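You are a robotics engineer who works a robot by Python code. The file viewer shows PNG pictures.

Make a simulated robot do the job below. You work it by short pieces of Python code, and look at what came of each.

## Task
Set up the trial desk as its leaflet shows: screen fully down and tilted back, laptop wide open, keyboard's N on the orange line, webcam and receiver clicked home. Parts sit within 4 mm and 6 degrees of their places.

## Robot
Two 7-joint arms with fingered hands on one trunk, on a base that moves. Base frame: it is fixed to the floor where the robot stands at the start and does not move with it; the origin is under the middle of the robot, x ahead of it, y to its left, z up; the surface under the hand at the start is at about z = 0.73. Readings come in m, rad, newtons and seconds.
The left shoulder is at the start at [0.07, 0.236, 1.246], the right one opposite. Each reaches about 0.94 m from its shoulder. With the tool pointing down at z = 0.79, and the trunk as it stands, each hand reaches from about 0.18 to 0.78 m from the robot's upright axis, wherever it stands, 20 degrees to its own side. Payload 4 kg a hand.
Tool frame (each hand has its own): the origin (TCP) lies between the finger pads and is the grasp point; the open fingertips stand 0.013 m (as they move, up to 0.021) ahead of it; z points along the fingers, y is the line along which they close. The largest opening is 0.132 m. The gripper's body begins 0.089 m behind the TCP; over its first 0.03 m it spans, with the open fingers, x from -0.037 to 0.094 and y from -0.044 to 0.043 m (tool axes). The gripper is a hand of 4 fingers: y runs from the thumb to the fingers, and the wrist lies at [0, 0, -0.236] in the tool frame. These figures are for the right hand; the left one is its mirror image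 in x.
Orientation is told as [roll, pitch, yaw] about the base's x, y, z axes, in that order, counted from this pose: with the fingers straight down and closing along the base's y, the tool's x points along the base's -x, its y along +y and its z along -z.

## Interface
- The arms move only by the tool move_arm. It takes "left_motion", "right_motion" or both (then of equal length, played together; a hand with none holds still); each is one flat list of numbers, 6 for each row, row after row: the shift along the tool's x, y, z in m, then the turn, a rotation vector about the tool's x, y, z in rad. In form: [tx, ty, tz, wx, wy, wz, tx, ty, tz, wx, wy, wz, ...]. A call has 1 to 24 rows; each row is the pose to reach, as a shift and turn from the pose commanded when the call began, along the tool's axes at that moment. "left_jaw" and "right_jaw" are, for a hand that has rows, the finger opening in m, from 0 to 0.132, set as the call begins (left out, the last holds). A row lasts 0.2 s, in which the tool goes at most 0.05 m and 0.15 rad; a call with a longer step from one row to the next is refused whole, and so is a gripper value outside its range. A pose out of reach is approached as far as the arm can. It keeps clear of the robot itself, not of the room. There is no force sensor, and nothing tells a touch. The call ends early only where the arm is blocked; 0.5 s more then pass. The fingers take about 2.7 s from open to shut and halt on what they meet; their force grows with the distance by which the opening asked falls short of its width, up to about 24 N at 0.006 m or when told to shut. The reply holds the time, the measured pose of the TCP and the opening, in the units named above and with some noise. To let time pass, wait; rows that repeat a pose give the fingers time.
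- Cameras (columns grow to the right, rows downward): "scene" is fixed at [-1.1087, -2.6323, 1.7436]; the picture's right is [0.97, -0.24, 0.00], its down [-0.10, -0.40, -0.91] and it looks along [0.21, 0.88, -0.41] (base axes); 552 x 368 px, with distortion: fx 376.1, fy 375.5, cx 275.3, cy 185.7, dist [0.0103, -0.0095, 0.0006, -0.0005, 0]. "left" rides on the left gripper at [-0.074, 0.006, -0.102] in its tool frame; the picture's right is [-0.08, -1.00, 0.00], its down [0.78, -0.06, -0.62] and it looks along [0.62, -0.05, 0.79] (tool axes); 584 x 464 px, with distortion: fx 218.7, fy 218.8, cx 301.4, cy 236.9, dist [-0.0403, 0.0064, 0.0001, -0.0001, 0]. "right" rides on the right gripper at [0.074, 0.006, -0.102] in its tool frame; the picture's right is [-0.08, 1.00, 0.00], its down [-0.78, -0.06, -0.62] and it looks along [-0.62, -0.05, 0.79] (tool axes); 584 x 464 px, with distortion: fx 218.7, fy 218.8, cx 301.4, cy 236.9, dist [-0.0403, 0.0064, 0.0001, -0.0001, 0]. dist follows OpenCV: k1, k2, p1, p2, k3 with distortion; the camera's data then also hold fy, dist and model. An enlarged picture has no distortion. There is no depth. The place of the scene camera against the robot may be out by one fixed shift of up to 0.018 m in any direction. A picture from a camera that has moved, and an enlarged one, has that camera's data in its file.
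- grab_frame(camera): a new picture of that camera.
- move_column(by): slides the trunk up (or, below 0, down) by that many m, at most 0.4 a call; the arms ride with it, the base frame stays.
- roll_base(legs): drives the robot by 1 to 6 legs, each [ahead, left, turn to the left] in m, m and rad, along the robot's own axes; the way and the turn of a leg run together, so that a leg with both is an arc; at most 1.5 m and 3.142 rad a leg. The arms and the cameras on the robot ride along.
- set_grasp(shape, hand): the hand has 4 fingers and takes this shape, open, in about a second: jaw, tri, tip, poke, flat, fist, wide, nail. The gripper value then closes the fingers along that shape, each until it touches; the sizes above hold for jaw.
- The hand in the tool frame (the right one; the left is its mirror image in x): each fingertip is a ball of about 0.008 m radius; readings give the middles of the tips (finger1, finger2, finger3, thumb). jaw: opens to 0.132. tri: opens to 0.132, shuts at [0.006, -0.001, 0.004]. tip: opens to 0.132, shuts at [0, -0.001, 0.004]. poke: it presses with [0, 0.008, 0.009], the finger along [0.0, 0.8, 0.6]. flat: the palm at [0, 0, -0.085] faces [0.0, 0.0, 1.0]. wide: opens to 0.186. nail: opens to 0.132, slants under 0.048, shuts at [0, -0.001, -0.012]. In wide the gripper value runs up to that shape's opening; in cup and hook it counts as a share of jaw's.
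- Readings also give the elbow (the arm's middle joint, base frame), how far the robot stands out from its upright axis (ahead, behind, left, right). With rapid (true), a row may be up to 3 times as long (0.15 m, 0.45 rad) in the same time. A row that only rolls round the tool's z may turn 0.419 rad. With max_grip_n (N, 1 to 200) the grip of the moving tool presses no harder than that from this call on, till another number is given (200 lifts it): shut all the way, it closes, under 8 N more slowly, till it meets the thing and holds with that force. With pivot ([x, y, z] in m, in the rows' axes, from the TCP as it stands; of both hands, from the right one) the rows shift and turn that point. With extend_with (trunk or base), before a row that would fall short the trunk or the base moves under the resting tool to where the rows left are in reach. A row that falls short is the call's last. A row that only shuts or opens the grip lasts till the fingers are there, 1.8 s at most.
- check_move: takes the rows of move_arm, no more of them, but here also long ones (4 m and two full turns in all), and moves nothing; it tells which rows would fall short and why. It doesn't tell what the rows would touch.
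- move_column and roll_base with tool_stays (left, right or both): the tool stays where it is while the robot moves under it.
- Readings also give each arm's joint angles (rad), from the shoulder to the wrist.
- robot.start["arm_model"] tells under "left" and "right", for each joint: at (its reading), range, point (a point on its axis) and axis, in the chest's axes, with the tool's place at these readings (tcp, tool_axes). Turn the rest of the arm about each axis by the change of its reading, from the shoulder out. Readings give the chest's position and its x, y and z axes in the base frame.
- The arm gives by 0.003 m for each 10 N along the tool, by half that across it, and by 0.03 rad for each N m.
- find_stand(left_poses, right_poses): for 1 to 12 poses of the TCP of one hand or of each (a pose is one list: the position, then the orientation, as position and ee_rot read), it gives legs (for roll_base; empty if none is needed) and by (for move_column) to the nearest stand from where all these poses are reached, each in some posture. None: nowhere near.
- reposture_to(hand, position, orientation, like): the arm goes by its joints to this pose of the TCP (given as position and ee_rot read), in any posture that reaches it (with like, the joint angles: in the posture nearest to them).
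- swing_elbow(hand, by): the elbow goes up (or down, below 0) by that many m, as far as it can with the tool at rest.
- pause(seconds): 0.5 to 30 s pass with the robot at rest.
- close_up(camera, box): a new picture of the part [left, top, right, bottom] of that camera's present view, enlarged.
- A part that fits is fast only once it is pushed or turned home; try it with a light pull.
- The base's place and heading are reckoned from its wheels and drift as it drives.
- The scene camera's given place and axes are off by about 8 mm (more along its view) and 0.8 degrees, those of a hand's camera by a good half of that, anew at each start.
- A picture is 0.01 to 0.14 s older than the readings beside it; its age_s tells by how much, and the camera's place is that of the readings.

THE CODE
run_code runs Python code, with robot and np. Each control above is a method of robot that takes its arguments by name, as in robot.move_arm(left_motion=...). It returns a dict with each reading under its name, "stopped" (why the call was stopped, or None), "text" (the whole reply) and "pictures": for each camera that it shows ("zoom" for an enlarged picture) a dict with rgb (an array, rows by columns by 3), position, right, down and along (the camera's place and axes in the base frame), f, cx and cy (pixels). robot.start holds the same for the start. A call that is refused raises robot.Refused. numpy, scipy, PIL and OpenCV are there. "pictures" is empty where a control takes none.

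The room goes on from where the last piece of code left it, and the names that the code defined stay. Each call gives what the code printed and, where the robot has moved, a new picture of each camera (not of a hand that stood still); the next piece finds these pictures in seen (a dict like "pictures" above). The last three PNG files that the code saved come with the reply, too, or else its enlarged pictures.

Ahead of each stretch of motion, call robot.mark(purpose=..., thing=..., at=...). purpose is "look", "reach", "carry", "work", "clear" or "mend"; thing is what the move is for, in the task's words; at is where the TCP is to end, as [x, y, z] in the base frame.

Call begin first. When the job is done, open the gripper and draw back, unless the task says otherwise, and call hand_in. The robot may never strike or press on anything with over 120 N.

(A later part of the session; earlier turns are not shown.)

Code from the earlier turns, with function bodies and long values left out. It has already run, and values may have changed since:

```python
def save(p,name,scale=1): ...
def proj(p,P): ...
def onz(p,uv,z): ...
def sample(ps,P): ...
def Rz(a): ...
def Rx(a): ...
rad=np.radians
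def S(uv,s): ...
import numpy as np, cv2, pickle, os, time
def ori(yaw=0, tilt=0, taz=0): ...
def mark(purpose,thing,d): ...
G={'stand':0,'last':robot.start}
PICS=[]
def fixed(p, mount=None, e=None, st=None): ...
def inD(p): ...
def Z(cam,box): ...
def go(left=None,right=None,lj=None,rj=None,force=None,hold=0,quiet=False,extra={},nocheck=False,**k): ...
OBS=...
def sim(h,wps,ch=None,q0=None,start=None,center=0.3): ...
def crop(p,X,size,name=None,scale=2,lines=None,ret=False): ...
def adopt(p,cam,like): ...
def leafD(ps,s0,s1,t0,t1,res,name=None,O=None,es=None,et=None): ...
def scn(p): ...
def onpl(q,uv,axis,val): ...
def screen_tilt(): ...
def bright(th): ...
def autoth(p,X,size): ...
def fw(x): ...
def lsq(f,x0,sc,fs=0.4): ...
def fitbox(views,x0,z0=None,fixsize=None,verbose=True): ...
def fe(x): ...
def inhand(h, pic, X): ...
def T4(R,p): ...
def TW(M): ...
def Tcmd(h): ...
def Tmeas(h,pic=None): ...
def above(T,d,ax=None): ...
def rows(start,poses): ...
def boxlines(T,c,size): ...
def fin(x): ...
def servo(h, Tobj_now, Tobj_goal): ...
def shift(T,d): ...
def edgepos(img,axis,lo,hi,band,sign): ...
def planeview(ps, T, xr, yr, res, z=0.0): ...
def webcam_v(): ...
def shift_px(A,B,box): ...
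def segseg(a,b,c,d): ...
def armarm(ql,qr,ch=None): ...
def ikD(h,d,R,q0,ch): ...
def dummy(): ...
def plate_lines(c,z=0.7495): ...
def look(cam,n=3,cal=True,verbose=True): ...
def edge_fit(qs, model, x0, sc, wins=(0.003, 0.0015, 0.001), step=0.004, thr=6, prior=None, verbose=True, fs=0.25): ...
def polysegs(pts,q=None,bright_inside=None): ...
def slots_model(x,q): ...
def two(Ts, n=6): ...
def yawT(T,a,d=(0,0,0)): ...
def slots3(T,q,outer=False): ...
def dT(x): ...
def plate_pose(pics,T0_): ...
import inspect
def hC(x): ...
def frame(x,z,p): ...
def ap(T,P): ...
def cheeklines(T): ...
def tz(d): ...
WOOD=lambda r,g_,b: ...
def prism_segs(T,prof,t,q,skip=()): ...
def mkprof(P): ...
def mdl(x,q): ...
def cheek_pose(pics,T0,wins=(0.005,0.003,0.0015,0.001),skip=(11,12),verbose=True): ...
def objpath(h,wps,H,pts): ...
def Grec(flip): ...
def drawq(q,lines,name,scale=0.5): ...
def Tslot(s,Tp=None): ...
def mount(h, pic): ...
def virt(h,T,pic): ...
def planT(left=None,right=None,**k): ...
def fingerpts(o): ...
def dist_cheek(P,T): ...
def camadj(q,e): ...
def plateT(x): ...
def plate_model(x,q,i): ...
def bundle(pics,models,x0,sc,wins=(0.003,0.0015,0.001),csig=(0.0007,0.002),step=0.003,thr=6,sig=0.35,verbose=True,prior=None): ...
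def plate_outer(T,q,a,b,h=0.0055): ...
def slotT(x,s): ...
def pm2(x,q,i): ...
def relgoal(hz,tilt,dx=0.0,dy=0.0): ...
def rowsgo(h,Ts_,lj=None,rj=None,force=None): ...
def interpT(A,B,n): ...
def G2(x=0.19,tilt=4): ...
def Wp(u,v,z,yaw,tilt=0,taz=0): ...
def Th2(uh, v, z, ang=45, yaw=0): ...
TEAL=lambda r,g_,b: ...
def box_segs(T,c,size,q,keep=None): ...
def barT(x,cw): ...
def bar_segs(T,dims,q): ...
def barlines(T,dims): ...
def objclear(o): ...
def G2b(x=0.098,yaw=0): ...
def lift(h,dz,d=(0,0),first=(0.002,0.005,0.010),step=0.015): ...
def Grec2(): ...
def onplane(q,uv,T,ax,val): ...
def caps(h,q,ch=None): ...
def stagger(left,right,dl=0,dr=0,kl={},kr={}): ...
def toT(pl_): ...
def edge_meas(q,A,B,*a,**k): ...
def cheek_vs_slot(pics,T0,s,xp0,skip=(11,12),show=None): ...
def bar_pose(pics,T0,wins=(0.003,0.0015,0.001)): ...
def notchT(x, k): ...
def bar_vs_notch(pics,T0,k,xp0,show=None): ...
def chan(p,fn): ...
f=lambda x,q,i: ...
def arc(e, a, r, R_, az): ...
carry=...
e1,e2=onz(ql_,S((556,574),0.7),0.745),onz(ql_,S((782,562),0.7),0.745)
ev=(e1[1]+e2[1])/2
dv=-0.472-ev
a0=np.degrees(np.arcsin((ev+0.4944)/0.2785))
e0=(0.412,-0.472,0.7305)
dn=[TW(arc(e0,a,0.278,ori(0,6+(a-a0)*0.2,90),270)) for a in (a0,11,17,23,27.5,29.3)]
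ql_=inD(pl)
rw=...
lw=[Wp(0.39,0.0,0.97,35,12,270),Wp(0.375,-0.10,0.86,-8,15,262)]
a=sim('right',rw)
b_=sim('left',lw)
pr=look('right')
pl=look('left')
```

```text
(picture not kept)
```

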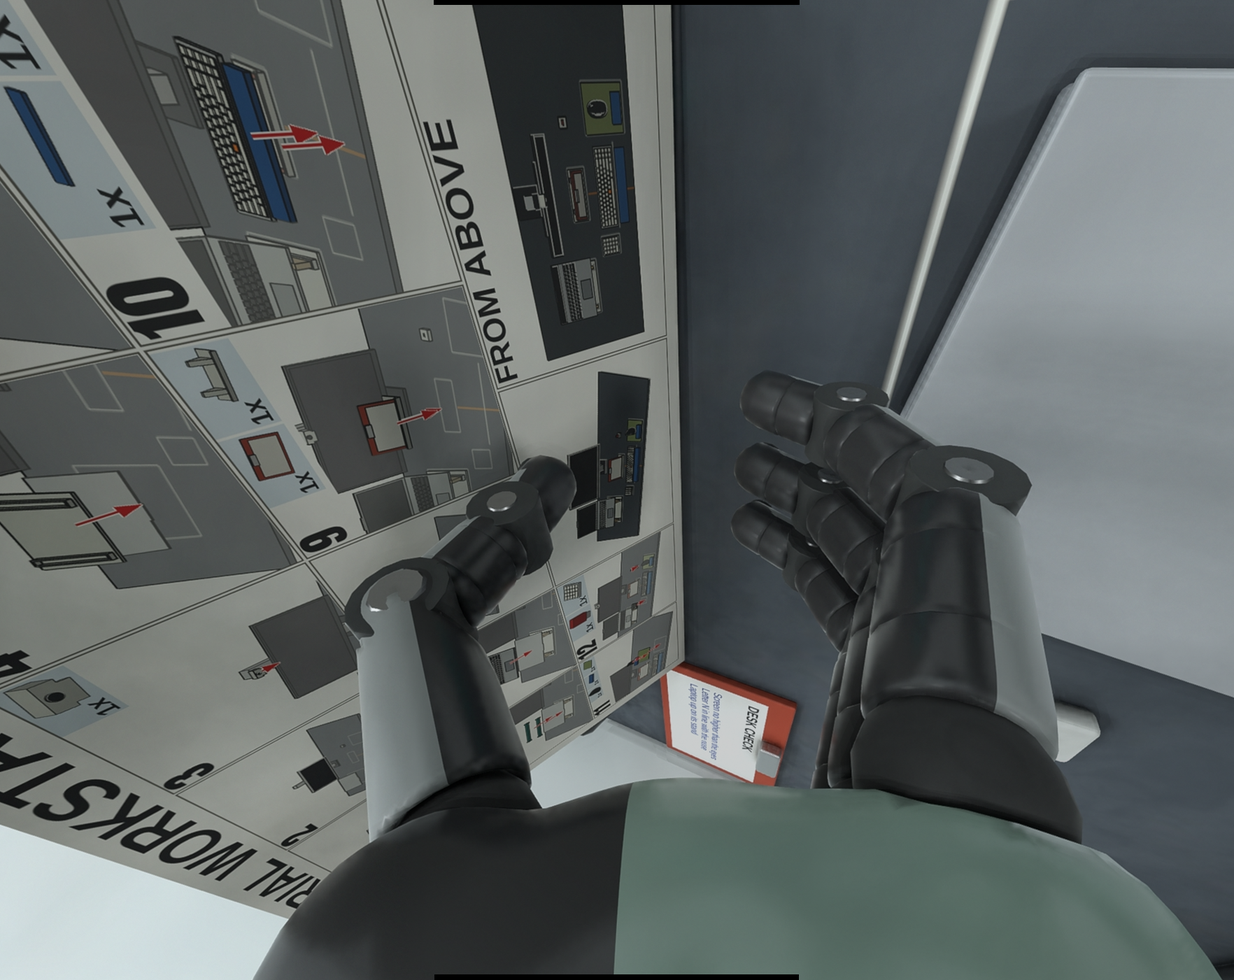

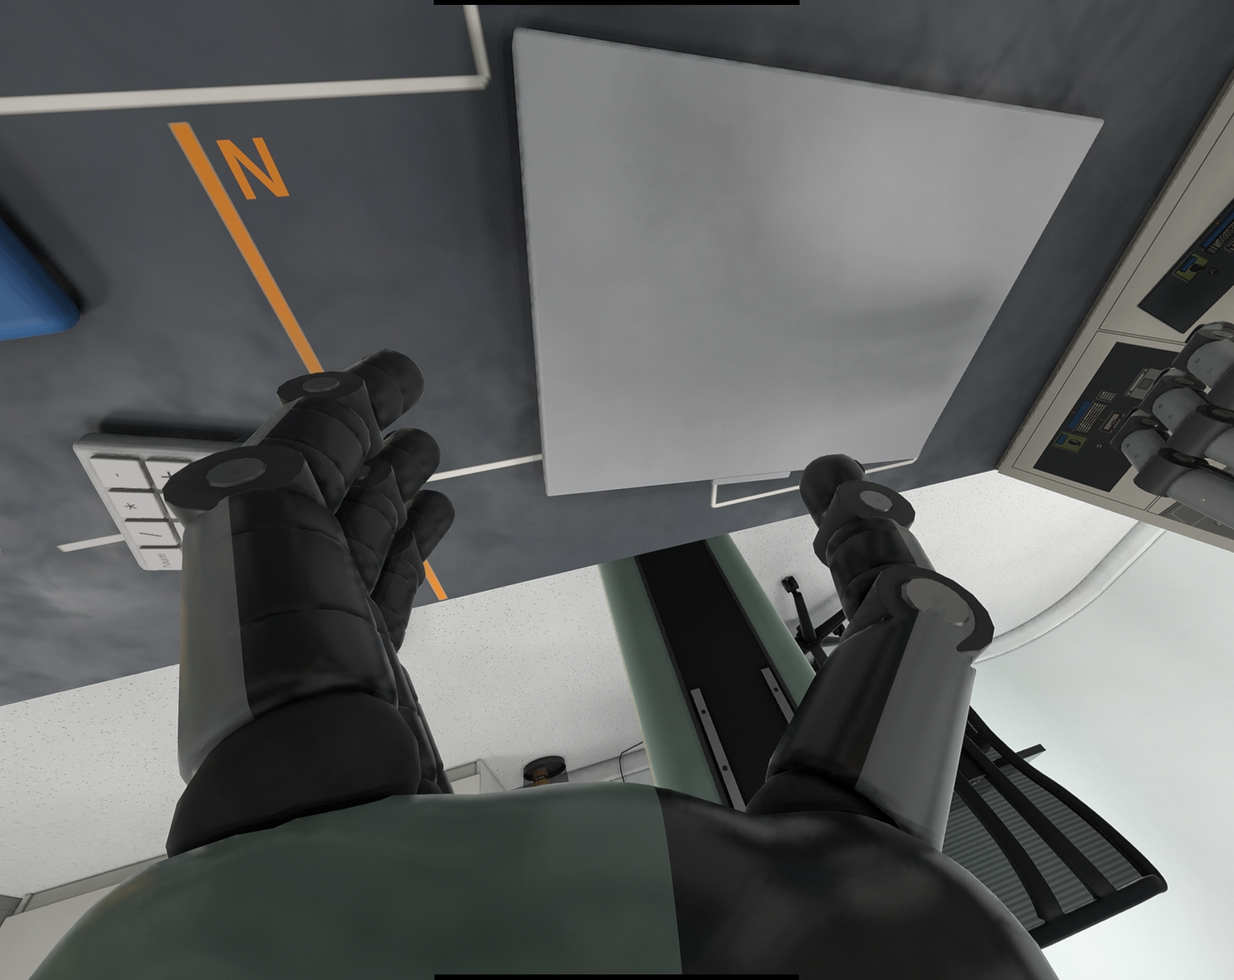

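```python
ZZ=[]
for rep in range(3):
    for y0 in (0,45,95):
        z_=Z('right',[218,y0,315,y0+77]); ZZ.append(z_)
print(ZZ[0].keys(), ZZ[0]['rgb'].shape, ZZ[0]['f'])
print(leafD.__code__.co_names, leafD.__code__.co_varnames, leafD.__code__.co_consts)
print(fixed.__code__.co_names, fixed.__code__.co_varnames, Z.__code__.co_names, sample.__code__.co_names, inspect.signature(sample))
save(ZZ[1],'a.png',2)
```

```text
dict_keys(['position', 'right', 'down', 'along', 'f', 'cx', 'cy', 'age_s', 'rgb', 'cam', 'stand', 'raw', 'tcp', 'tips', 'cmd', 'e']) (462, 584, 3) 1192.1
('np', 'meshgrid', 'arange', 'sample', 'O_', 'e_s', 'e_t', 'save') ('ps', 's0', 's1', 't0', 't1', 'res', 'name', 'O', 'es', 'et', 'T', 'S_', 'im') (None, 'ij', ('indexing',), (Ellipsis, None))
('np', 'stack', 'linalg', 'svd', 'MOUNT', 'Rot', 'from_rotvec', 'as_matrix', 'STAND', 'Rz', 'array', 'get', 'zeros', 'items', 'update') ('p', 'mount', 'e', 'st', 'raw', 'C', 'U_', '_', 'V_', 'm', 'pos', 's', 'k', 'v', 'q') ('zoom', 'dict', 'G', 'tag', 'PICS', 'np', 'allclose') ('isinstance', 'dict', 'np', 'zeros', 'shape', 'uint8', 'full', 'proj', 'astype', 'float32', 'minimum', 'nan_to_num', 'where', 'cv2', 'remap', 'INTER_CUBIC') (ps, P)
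at 384 s; pictures: a.png
```

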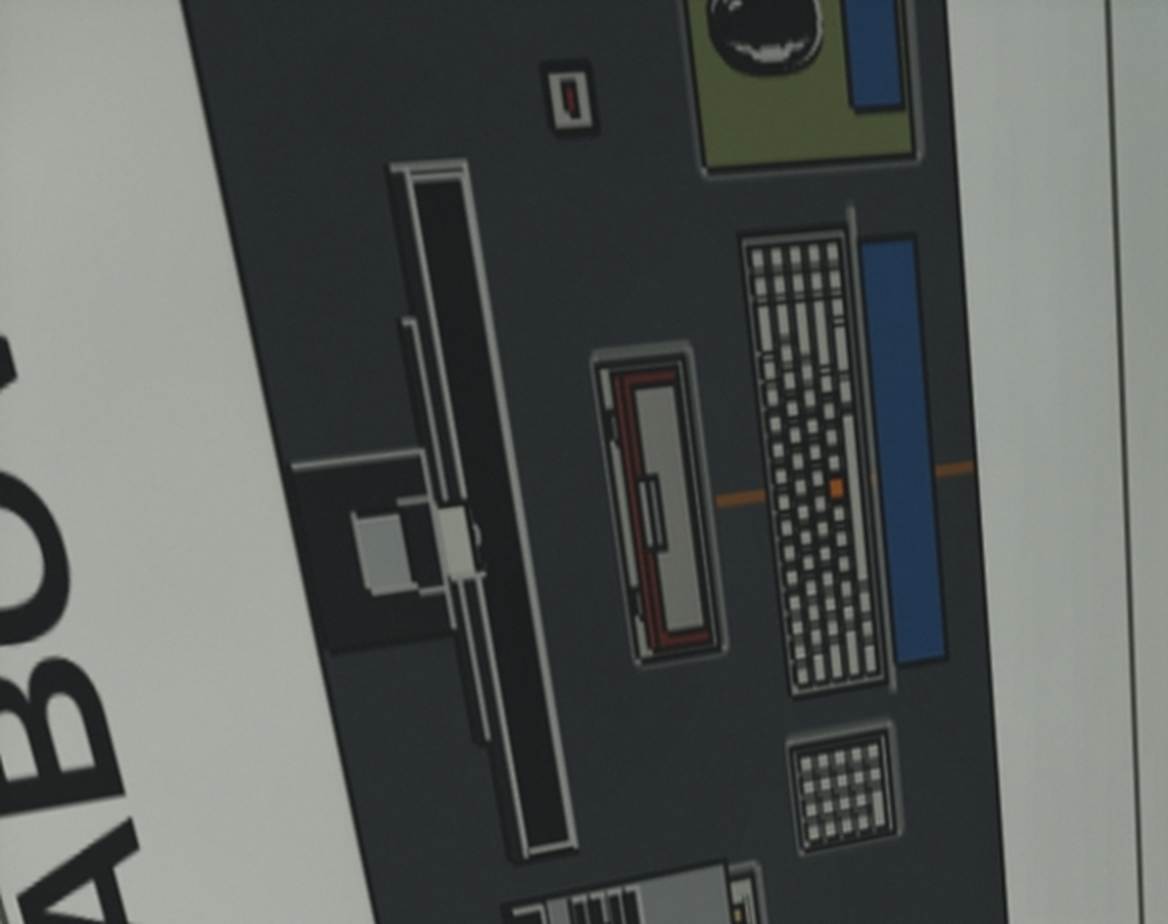

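```python
es=np.array([-0.42,0.014,0]); es/=np.linalg.norm(es); nrm=np.array([es[1],-es[0],0]); nrm*=np.sign(nrm[1])
et=-(np.array([0,0,np.cos(rad(30))])-nrm*np.sin(rad(30)))
O=np.array([0.622,-0.479,0.7305])-et*0.3
def stitch(s0,s1,t0,t1,res):
    S_,T_=np.meshgrid(np.arange(s0,s1,res),np.arange(t0,t1,res)); P=O+S_[...,None]*es+T_[...,None]*et
    acc=np.zeros(P.shape); wt=np.zeros(P.shape[:2])
    for z_ in ZZ:
        q=inD(z_); uv=proj(q,P.reshape(-1,3)).reshape(P.shape[:2]+(2,)).astype(np.float32)
        w=np.clip(np.minimum(np.minimum(uv[...,0],583-uv[...,0]),np.minimum(uv[...,1],461-uv[...,1]))-3,0,60)
        im=cv2.remap(q['rgb'],uv[...,0],uv[...,1],cv2.INTER_CUBIC).astype(float); acc+=im*w[...,None]; wt+=w
    return (acc/np.maximum(wt,1e-6)[...,None])
LI=stitch(0.288,0.412,0.218,0.288,0.00008)
save(dict(rgb=np.clip(LI*1.45,0,255).astype(np.uint8)),'a.png')
```

```text
at 384 s; pictures: a.png
```

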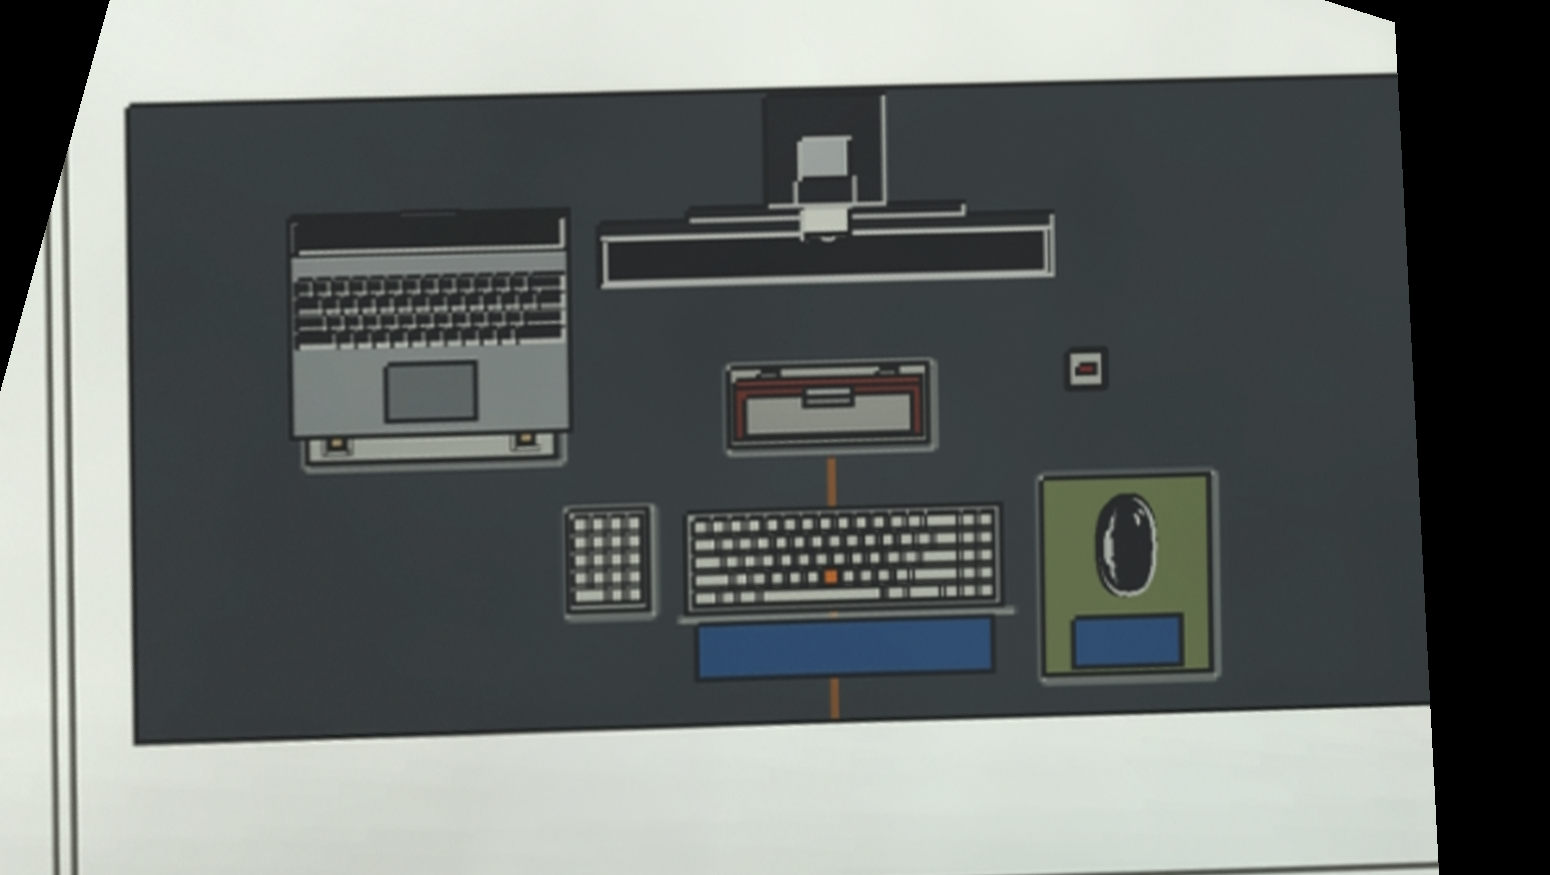

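```python
src=np.array([(727,364),(935,360),(936,448),(728,453),(565,507),(654,505),(656,616),(567,619),(1041,683),(1219,678),(305,470),(565,464)],float)
dst=np.array([(0.5583,0.1215),(0.5583,-0.087),(0.4694,-0.087),(0.4694,0.1215),(0.4195,0.2864),(0.4195,0.1975),(0.3086,0.1975),(0.3086,0.2864),(0.2298,-0.1924),(0.2298,-0.3716),(0.4653,0.5456),(0.4653,0.287)])
A_=np.linalg.lstsq(np.c_[dst,np.ones(len(dst))],src,rcond=None)[0]; print(A_, np.round(np.c_[dst,np.ones(len(dst))]@A_-src,1).T)
def leafmap(ur,vr,res):
    us=np.arange(ur[1],ur[0],-res); vs=np.arange(vr[1],vr[0],-res); U,V=np.meshgrid(us,vs,indexing='ij')
    uv=(np.stack([U,V,np.ones_like(U)],-1)@A_).astype(np.float32)
    return cv2.remap(LI.astype(np.float32),uv[...,0],uv[...,1],cv2.INTER_CUBIC),us,vs
def showmap(ur,vr,res,name,g_=0.02):
    im,us,vs=leafmap(ur,vr,res); im=np.clip(im*1.6,0,255).astype(np.uint8).copy(); o=im.copy()
    for u in np.arange(np.ceil(ur[0]/g_),ur[1]/g_)*g_:
        y=int(round((ur[1]-u)/res)); cv2.line(o,(0,y),(im.shape[1],y),(255,255,0),1); cv2.putText(im,'%.2f'%u,(2,y-2),0,0.4,(255,255,0))
    for v in np.arange(np.ceil(vr[0]/g_),vr[1]/g_)*g_:
        x=int(round((vr[1]-v)/res)); cv2.line(o,(x,0),(x,im.shape[0]),(255,255,0),1); cv2.putText(im,'%.2f'%v,(x+2,12),0,0.4,(255,255,0))
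    save(dict(rgb=cv2.addWeighted(im,0.8,o,0.2,0)),name)
showmap((0.19,0.58),(-0.40,0.03),0.0003,'a.png'); showmap((0.19,0.58),(-0.03,0.40),0.0003,'b.png'); showmap((0.44,0.76),(0.2,0.6),0.0003,'c.png')
from scipy.signal import find_peaks
def prof(axis,rng,other):
    if axis=='u': im,us,vs=leafmap(rng,other,0.0002); p=im.mean(1); c=us
    else: im,us,vs=leafmap(other,rng,0.0002); p=im.mean(0); c=vs
    g_=p.max(1); d=find_peaks(-g_,prominence=5)[0]; w=find_peaks(p.min(1),prominence=8)[0]
    print(axis,other,'dark',np.round(c[d],4).tolist(),'bright',np.round(c[w],4).tolist())
prof('u',(0.19,0.46),(-0.12,0.13)); prof('v',(-0.18,0.2),(0.255,0.29)); prof('v',(-0.18,0.2),(0.32,0.40))
prof('u',(0.19,0.46),(-0.30,-0.265)); prof('u',(0.19,0.46),(-0.36,-0.345)); prof('v',(-0.4,-0.17),(0.25,0.28)); prof('v',(-0.4,-0.17),(0.35,0.38)); prof('u',(0.28,0.45),(0.21,0.275)); prof('v',(0.17,0.31),(0.32,0.41))
prof('u',(0.45,0.58),(-0.04,-0.02));prof('v',(-0.11,0.14),(0.49,0.51)); prof('u',(0.45,0.76),(0.47,0.49)); prof('v',(0.25,0.6),(0.51,0.57)); prof('v',(0.25,0.6),(0.472,0.478))
```

```text
[[  -8.6252 -995.6707]
 [-992.6897   28.7151]
 [ 853.0113  917.5078]] [[ 0.6 -0.4 -0.7  0.4  0.1 -0.7 -1.7 -1.   1.   0.9  2.4 -0.9]
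 [ 1.1 -0.9 -0.4  0.6  1.   0.5 -0.1 -0.5  0.2  0.  -0.1 -1.5]]
u (-0.12, 0.13) dark [0.4126, 0.4042, 0.389, 0.3696, 0.3532, 0.3338, 0.3178, 0.31, 0.2994, 0.243, 0.1992] bright [0.4082, 0.3982, 0.3802, 0.3622, 0.3448, 0.3266, 0.3138, 0.3044, 0.249, 0.2382]
v (0.255, 0.29) dark [0.1564, -0.1436] bright [0.1504]
v (0.32, 0.4) dark [0.1666, 0.158, 0.1302, 0.1156, 0.0888, 0.0438, -0.0322, -0.058, -0.0638, -0.1082, -0.1128, -0.1266, -0.1442, -0.1526] bright [0.1982, 0.1618, 0.153, 0.1202, 0.1054, -0.0164, -0.048, -0.061, -0.1024, -0.1108, -0.1202, -0.1382, -0.1478]
u (-0.3, -0.265) dark [0.4356, 0.4058, 0.377, 0.2948, 0.2446, 0.2382, 0.199] bright [0.4402, 0.4304, 0.3978, 0.3186, 0.2898, 0.2416, 0.2326]
u (-0.36, -0.345) dark [0.4356, 0.2382, 0.1992] bright [0.44, 0.243, 0.2328]
v (0.25, 0.28) dark [-0.194, -0.2238, -0.3328, -0.3626] bright [-0.1892, -0.2176, -0.2286, -0.338, -0.3696]
v (0.35, 0.38) dark [-0.1932, -0.2528, -0.3, -0.3624] bright [-0.1886, -0.1996, -0.2594, -0.306, -0.3694]
u (0.21, 0.275) dark [0.4174, 0.4102, 0.3952, 0.3776, 0.3594, 0.3416, 0.3236, 0.3154] bright [0.4214, 0.4136, 0.401, 0.3866, 0.3652, 0.3476, 0.333, 0.3196, 0.3098]
v (0.32, 0.41) dark [0.285, 0.2602, 0.2462, 0.229, 0.2092, 0.204] bright [0.2886, 0.2742, 0.2558, 0.2336, 0.2152, 0.1984]
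u (-0.04, -0.02) dark [0.5554, 0.5432, 0.535, 0.5264, 0.4844, 0.4758] bright [0.5596, 0.5496, 0.5392, 0.5306, 0.5206, 0.4798, 0.4684]
v (0.49, 0.51) dark [0.121, 0.1154, 0.1052, -0.0632, -0.0732, -0.0792] bright [0.126, 0.118, 0.099, -0.0758, -0.0844]
u (0.47, 0.49) dark [0.6892, 0.6796, 0.6564, 0.6468, 0.6364, 0.6124, 0.6022, 0.498, 0.4714] bright [0.6836, 0.6756, 0.6534, 0.6416, 0.6242, 0.6072, 0.5884, 0.492, 0.4648]
v (0.51, 0.57) dark [0.5626, 0.4658, 0.3762, 0.28] bright [0.4722, 0.4594, 0.2874]
v (0.472, 0.478) dark [0.546, 0.5286, 0.3232, 0.2958] bright [0.5506, 0.4252, 0.2866]
at 384 s; pictures: a.png, b.png, c.png
```

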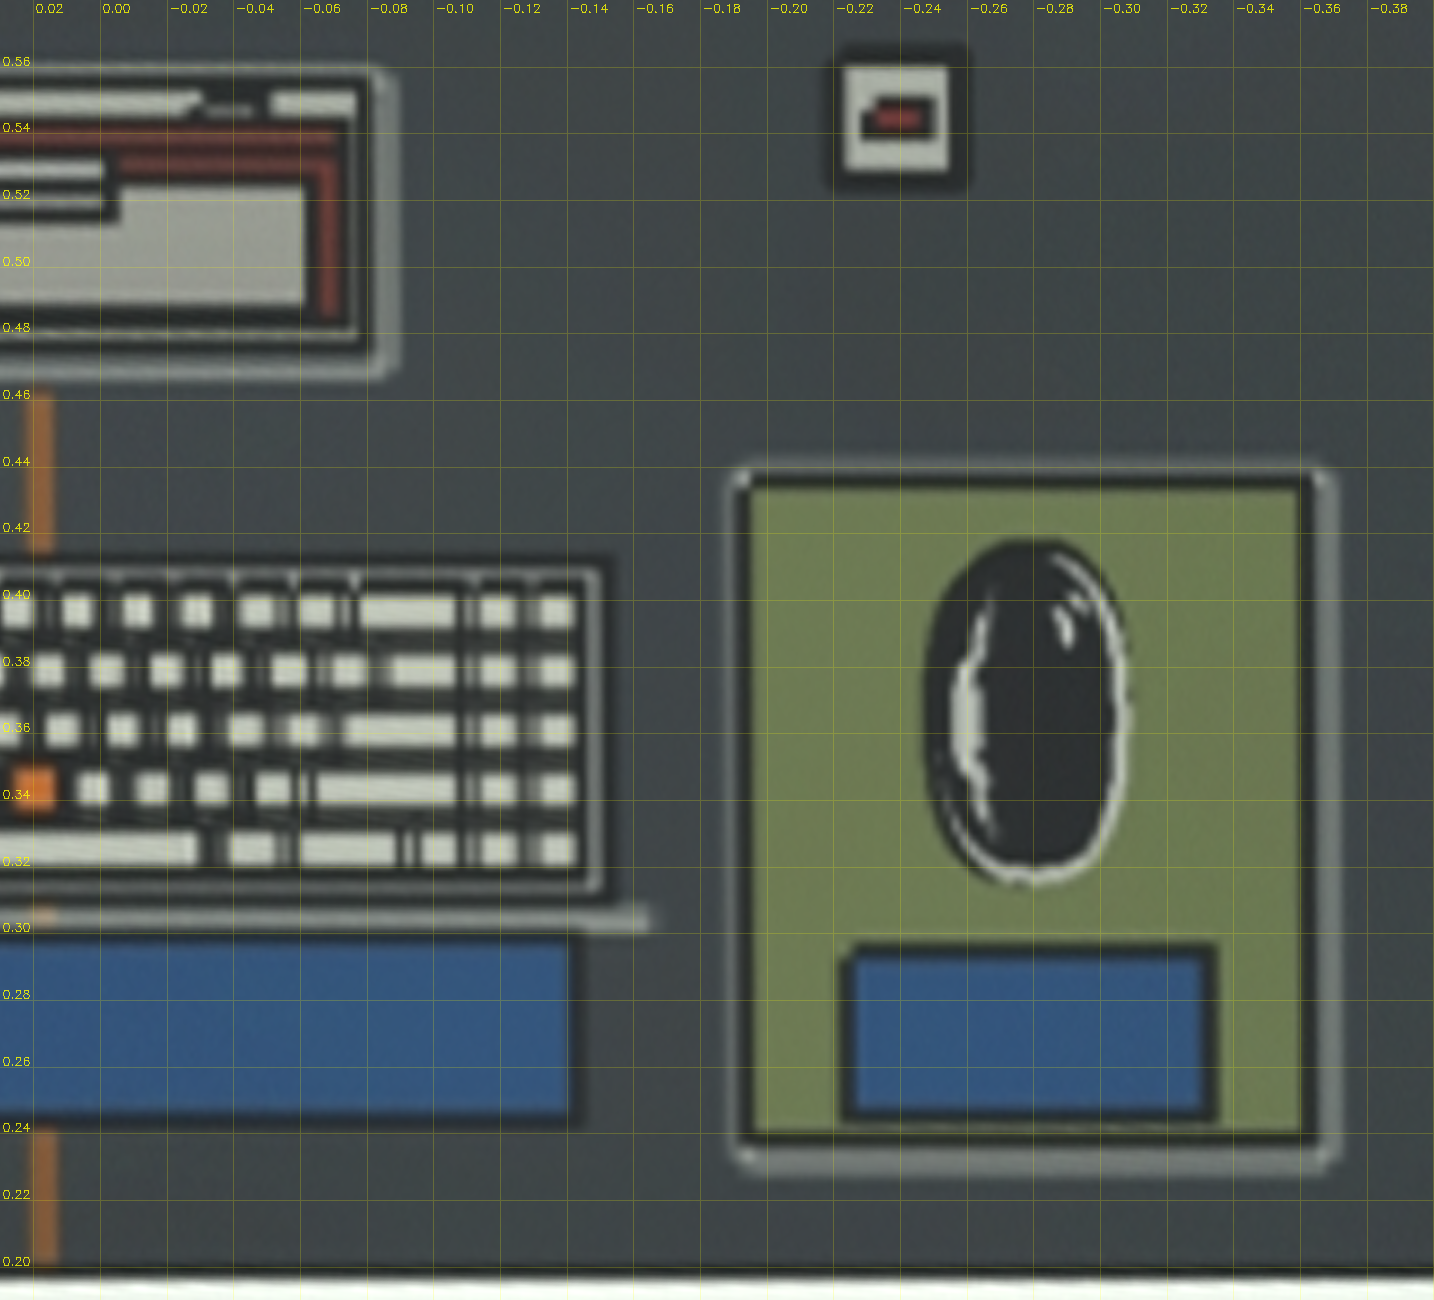

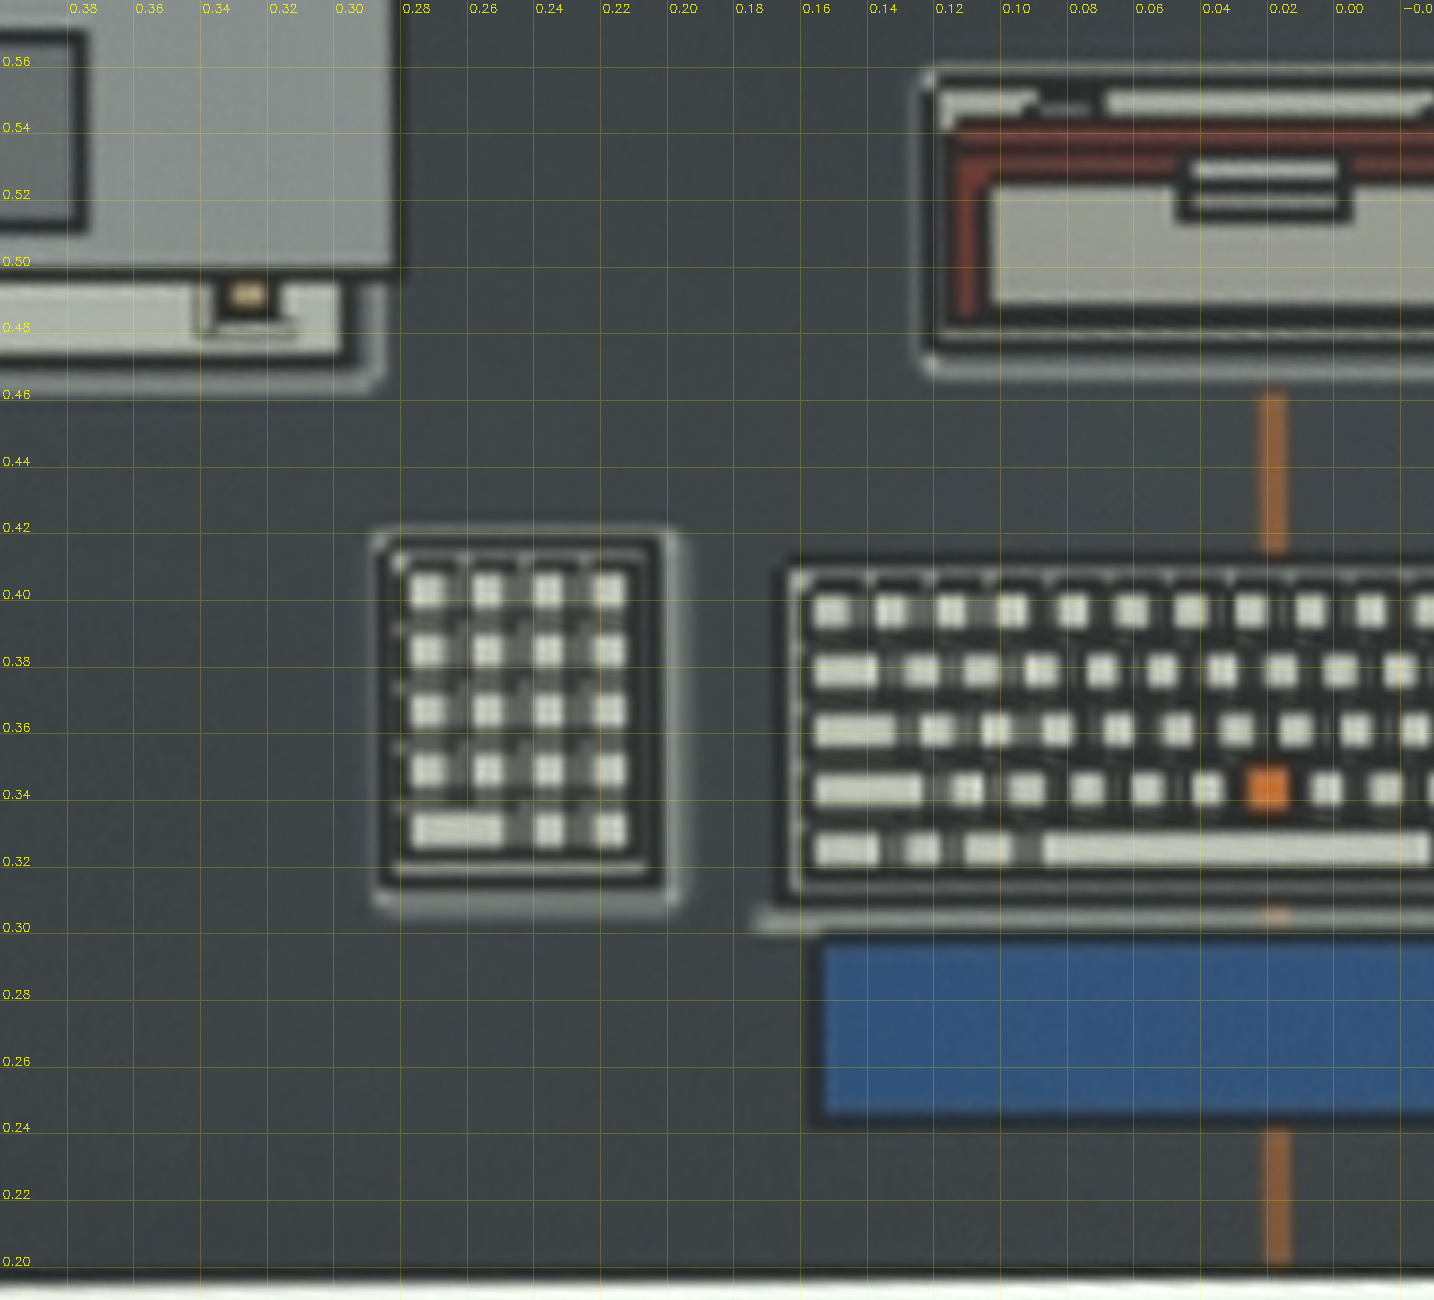

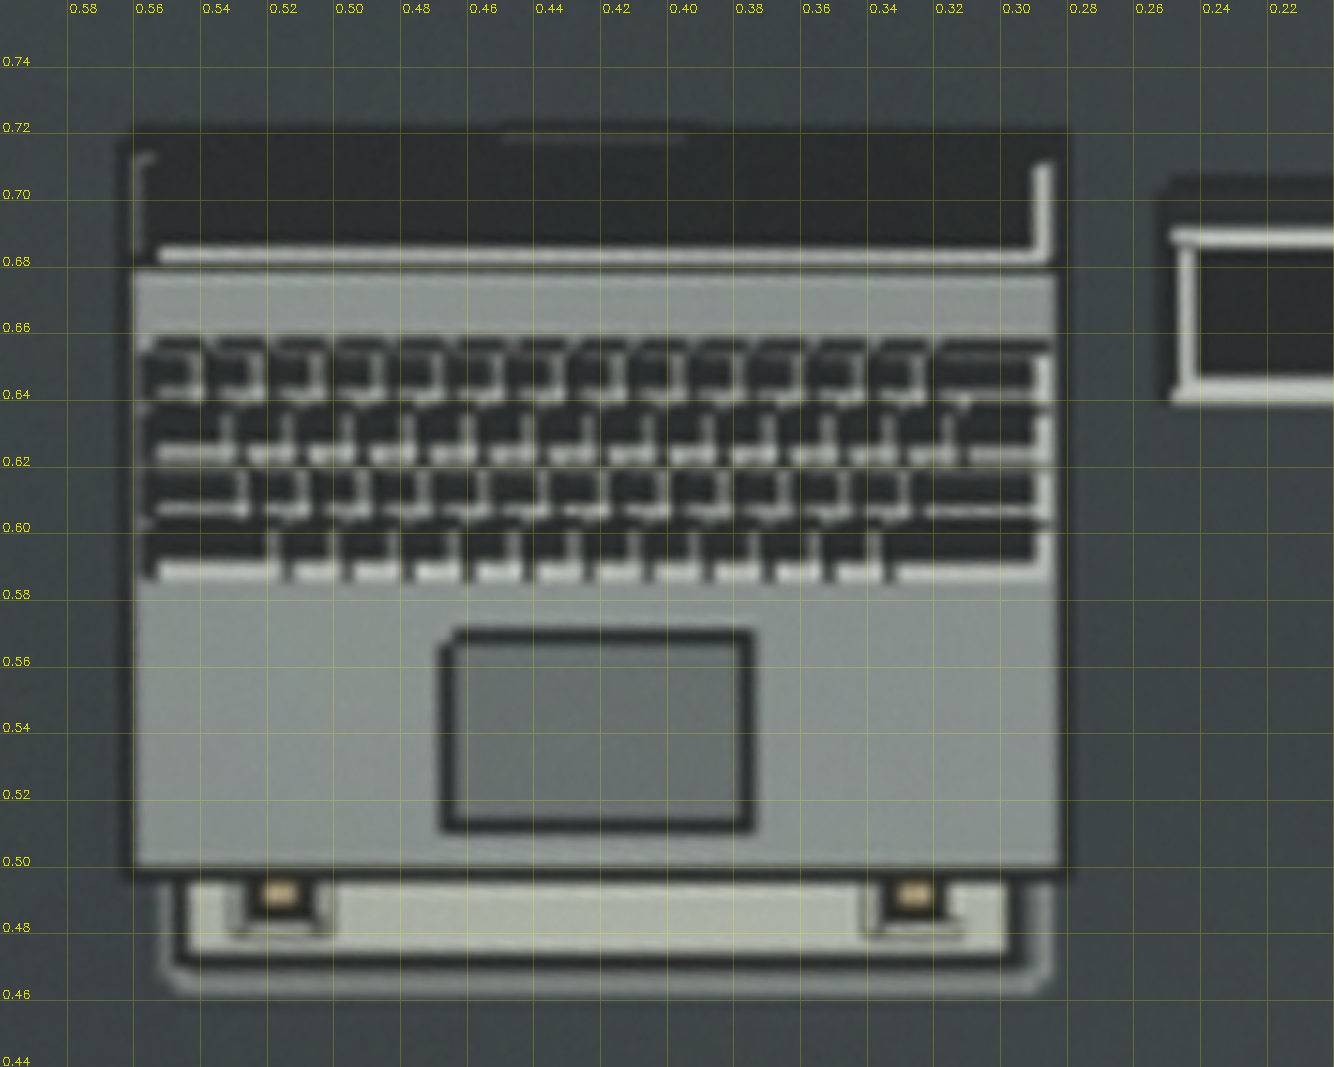

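```python
PLACE=dict(kb_u=0.359,rest=(0.269,0.004),short=(-0.067,0),mouse=(0.030,0))
def lapT(x): return T4(Rz(x[2]),np.array([x[0],x[1],0.7305]))
def lap_model(x,q,i):
    T=lapT(x); a,b,h=x[3:6]; c=ap(np.linalg.inv(T),q['position']); P=np.array([(-a,-b,h),(a,-b,h),(a,b,h),(-a,b,h),(-a,-b,h)])
    sg=polysegs(ap(T,P),q,True); ok=[c[1]>-b,c[0]<a,c[1]<b,c[0]>-a]
    return [s for s,o in zip(sg,ok) if o]
print(onz(inD(pl),S((517,30),0.7),0.748),onz(inD(pl),S((1103,122),0.7),0.748),onz(inD(pl),S((549,494),0.7),0.748),onz(inD(pl),S((914,459),0.7),0.748))
xl,E=bundle([PICS[k] for k in (107,108,110,111)],[(lap_model,None)],[0.365,-0.225,rad(-8),0.0975,0.14,0.017],[0.001,0.001,0.005,0.001,0.001,0.001],wins=(0.008,0.004,0.002,0.001))
Tl0=lapT(xl)
z1=Z('right',[440,15,560,110]); save(z1,'a.png',2)
crop(PICS[95],ap(Tl0,(-0.06,-0.14,0.01)),0.14,'b.png',scale=3)
crop(PICS[107],ap(Tl0,(0,0.14,0.01)),0.24,'c.png',scale=4)
```

```text
[ 0.4799 -0.0996  0.748 ] [ 0.443  -0.3754  0.748 ] [ 0.287  -0.0743  0.748 ] [ 0.2483 -0.3486  0.748 ]
 x [0.36495, -0.22406, -0.13232, 0.09814, 0.1395, 0.0185]
 sd [0.00048, 0.00111, 0.00116, 0.0003, 0.00155, 0.00098]
 cams [[0.0, -0.0, 0.1, -0.0, -0.1, 0.0], [0.0, -0.0, 0.0, 0.0, -0.2, -0.2], [0.1, -0.0, -0.2, -0.4, 0.2, 0.3], [-0.1, 0.0, 0.1, -0.1, 0.0, -0.4]] n 618 med 0.03
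at 384 s; pictures: a.png, b.png, c.png
```

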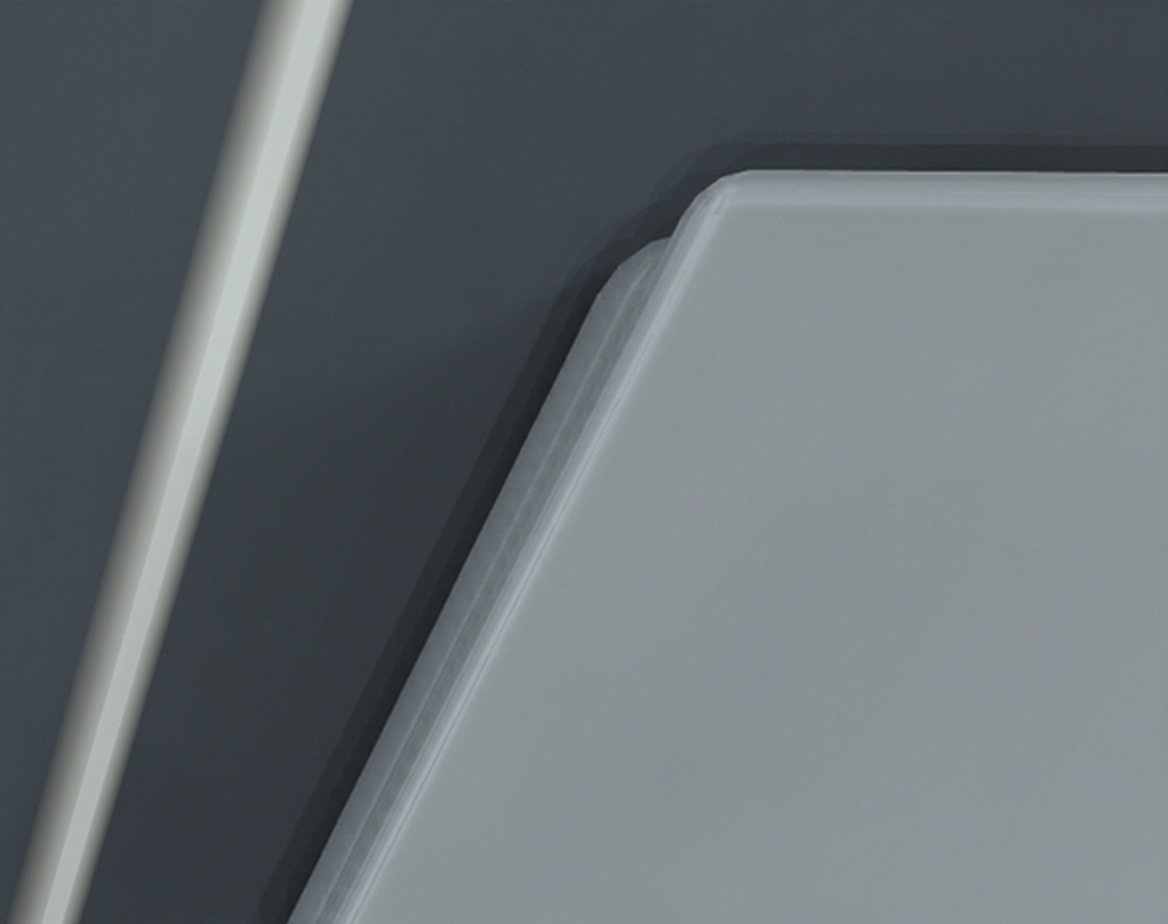

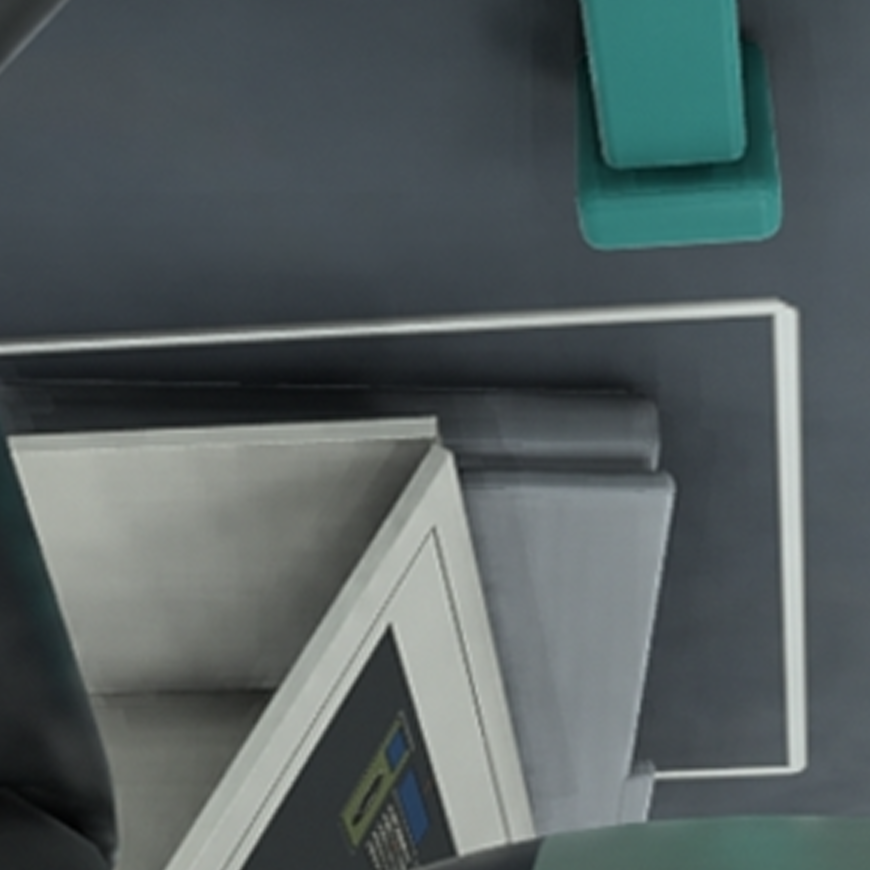

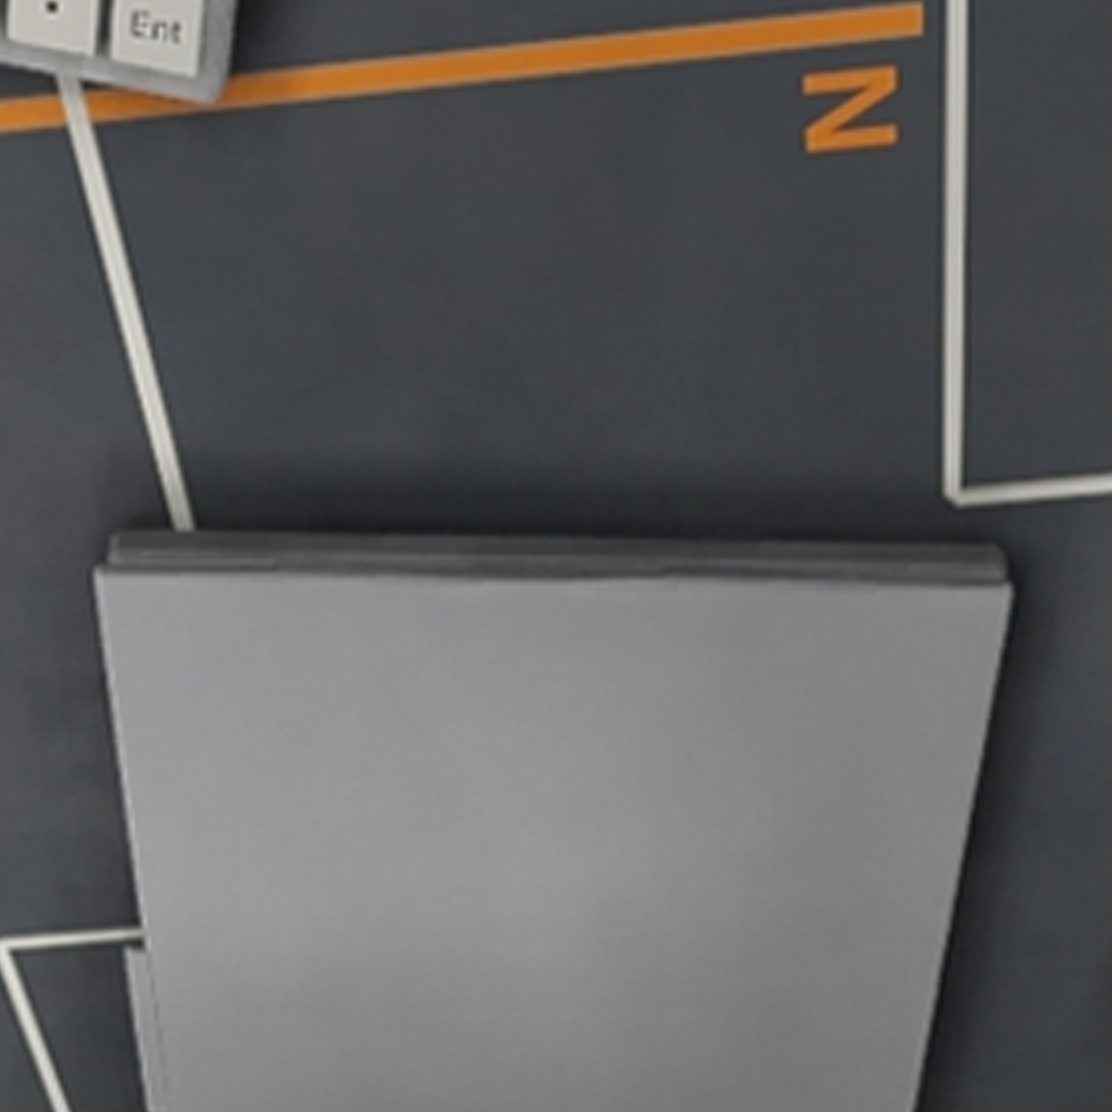

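```python
def pv(ps,T,xr,yr,res,name,g_=0.005,gain=1.5):
    X_,Y_=np.meshgrid(np.arange(xr[0],xr[1],res),np.arange(yr[1],yr[0],-res)); P=ap(T,np.stack([X_,Y_,0*X_],-1))
    im=np.clip(sample([inD(p) for p in ps],P)*gain,0,255).astype(np.uint8).copy(); o=im.copy()
    for y in np.arange(np.ceil(yr[0]/g_),yr[1]/g_)*g_:
        k=int(round((yr[1]-y)/res)); cv2.line(o,(0,k),(im.shape[1],k),(255,255,0),1); cv2.putText(im,'%.3f'%y,(2,k-2),0,0.4,(255,255,0))
    for x in np.arange(np.ceil(xr[0]/g_),xr[1]/g_)*g_:
        k=int(round((x-xr[0])/res)); cv2.line(o,(k,0),(k,im.shape[0]),(255,255,0),1); cv2.putText(im,'%.0f'%(x*1000),(k+2,12),0,0.4,(255,255,0))
    im=cv2.addWeighted(im,0.8,o,0.2,0)
    if name: save(dict(rgb=im),name)
    return im
Tside=Tl0@T4(Rx(np.pi/2),np.array([0,-0.1398,0]))
pv([PICS[95]],Tside,(-0.115,-0.045),(-0.005,0.03),0.00006,'a.png')
# finger profile in the tool's y-z plane from the left camera (finger nearest the camera)
TL=Tmeas('left',pl)
Tf=TL@T4(np.c_[(0,1,0),(0,0,-1),(-1,0,0)].astype(float),np.array([-0.023,0,0]))
pv([pl],Tf,(0.03,0.10),(-0.025,0.06),0.0001,'b.png')
print(np.round(G['last']['left_fingertips'],4))
```

```text
[[-0.0229  0.0628  0.0057]
 [ 0.0003  0.063   0.0056]
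 [ 0.0233  0.0626  0.0058]
 [-0.0002 -0.0648  0.0026]]
at 384 s; pictures: a.png, b.png
```

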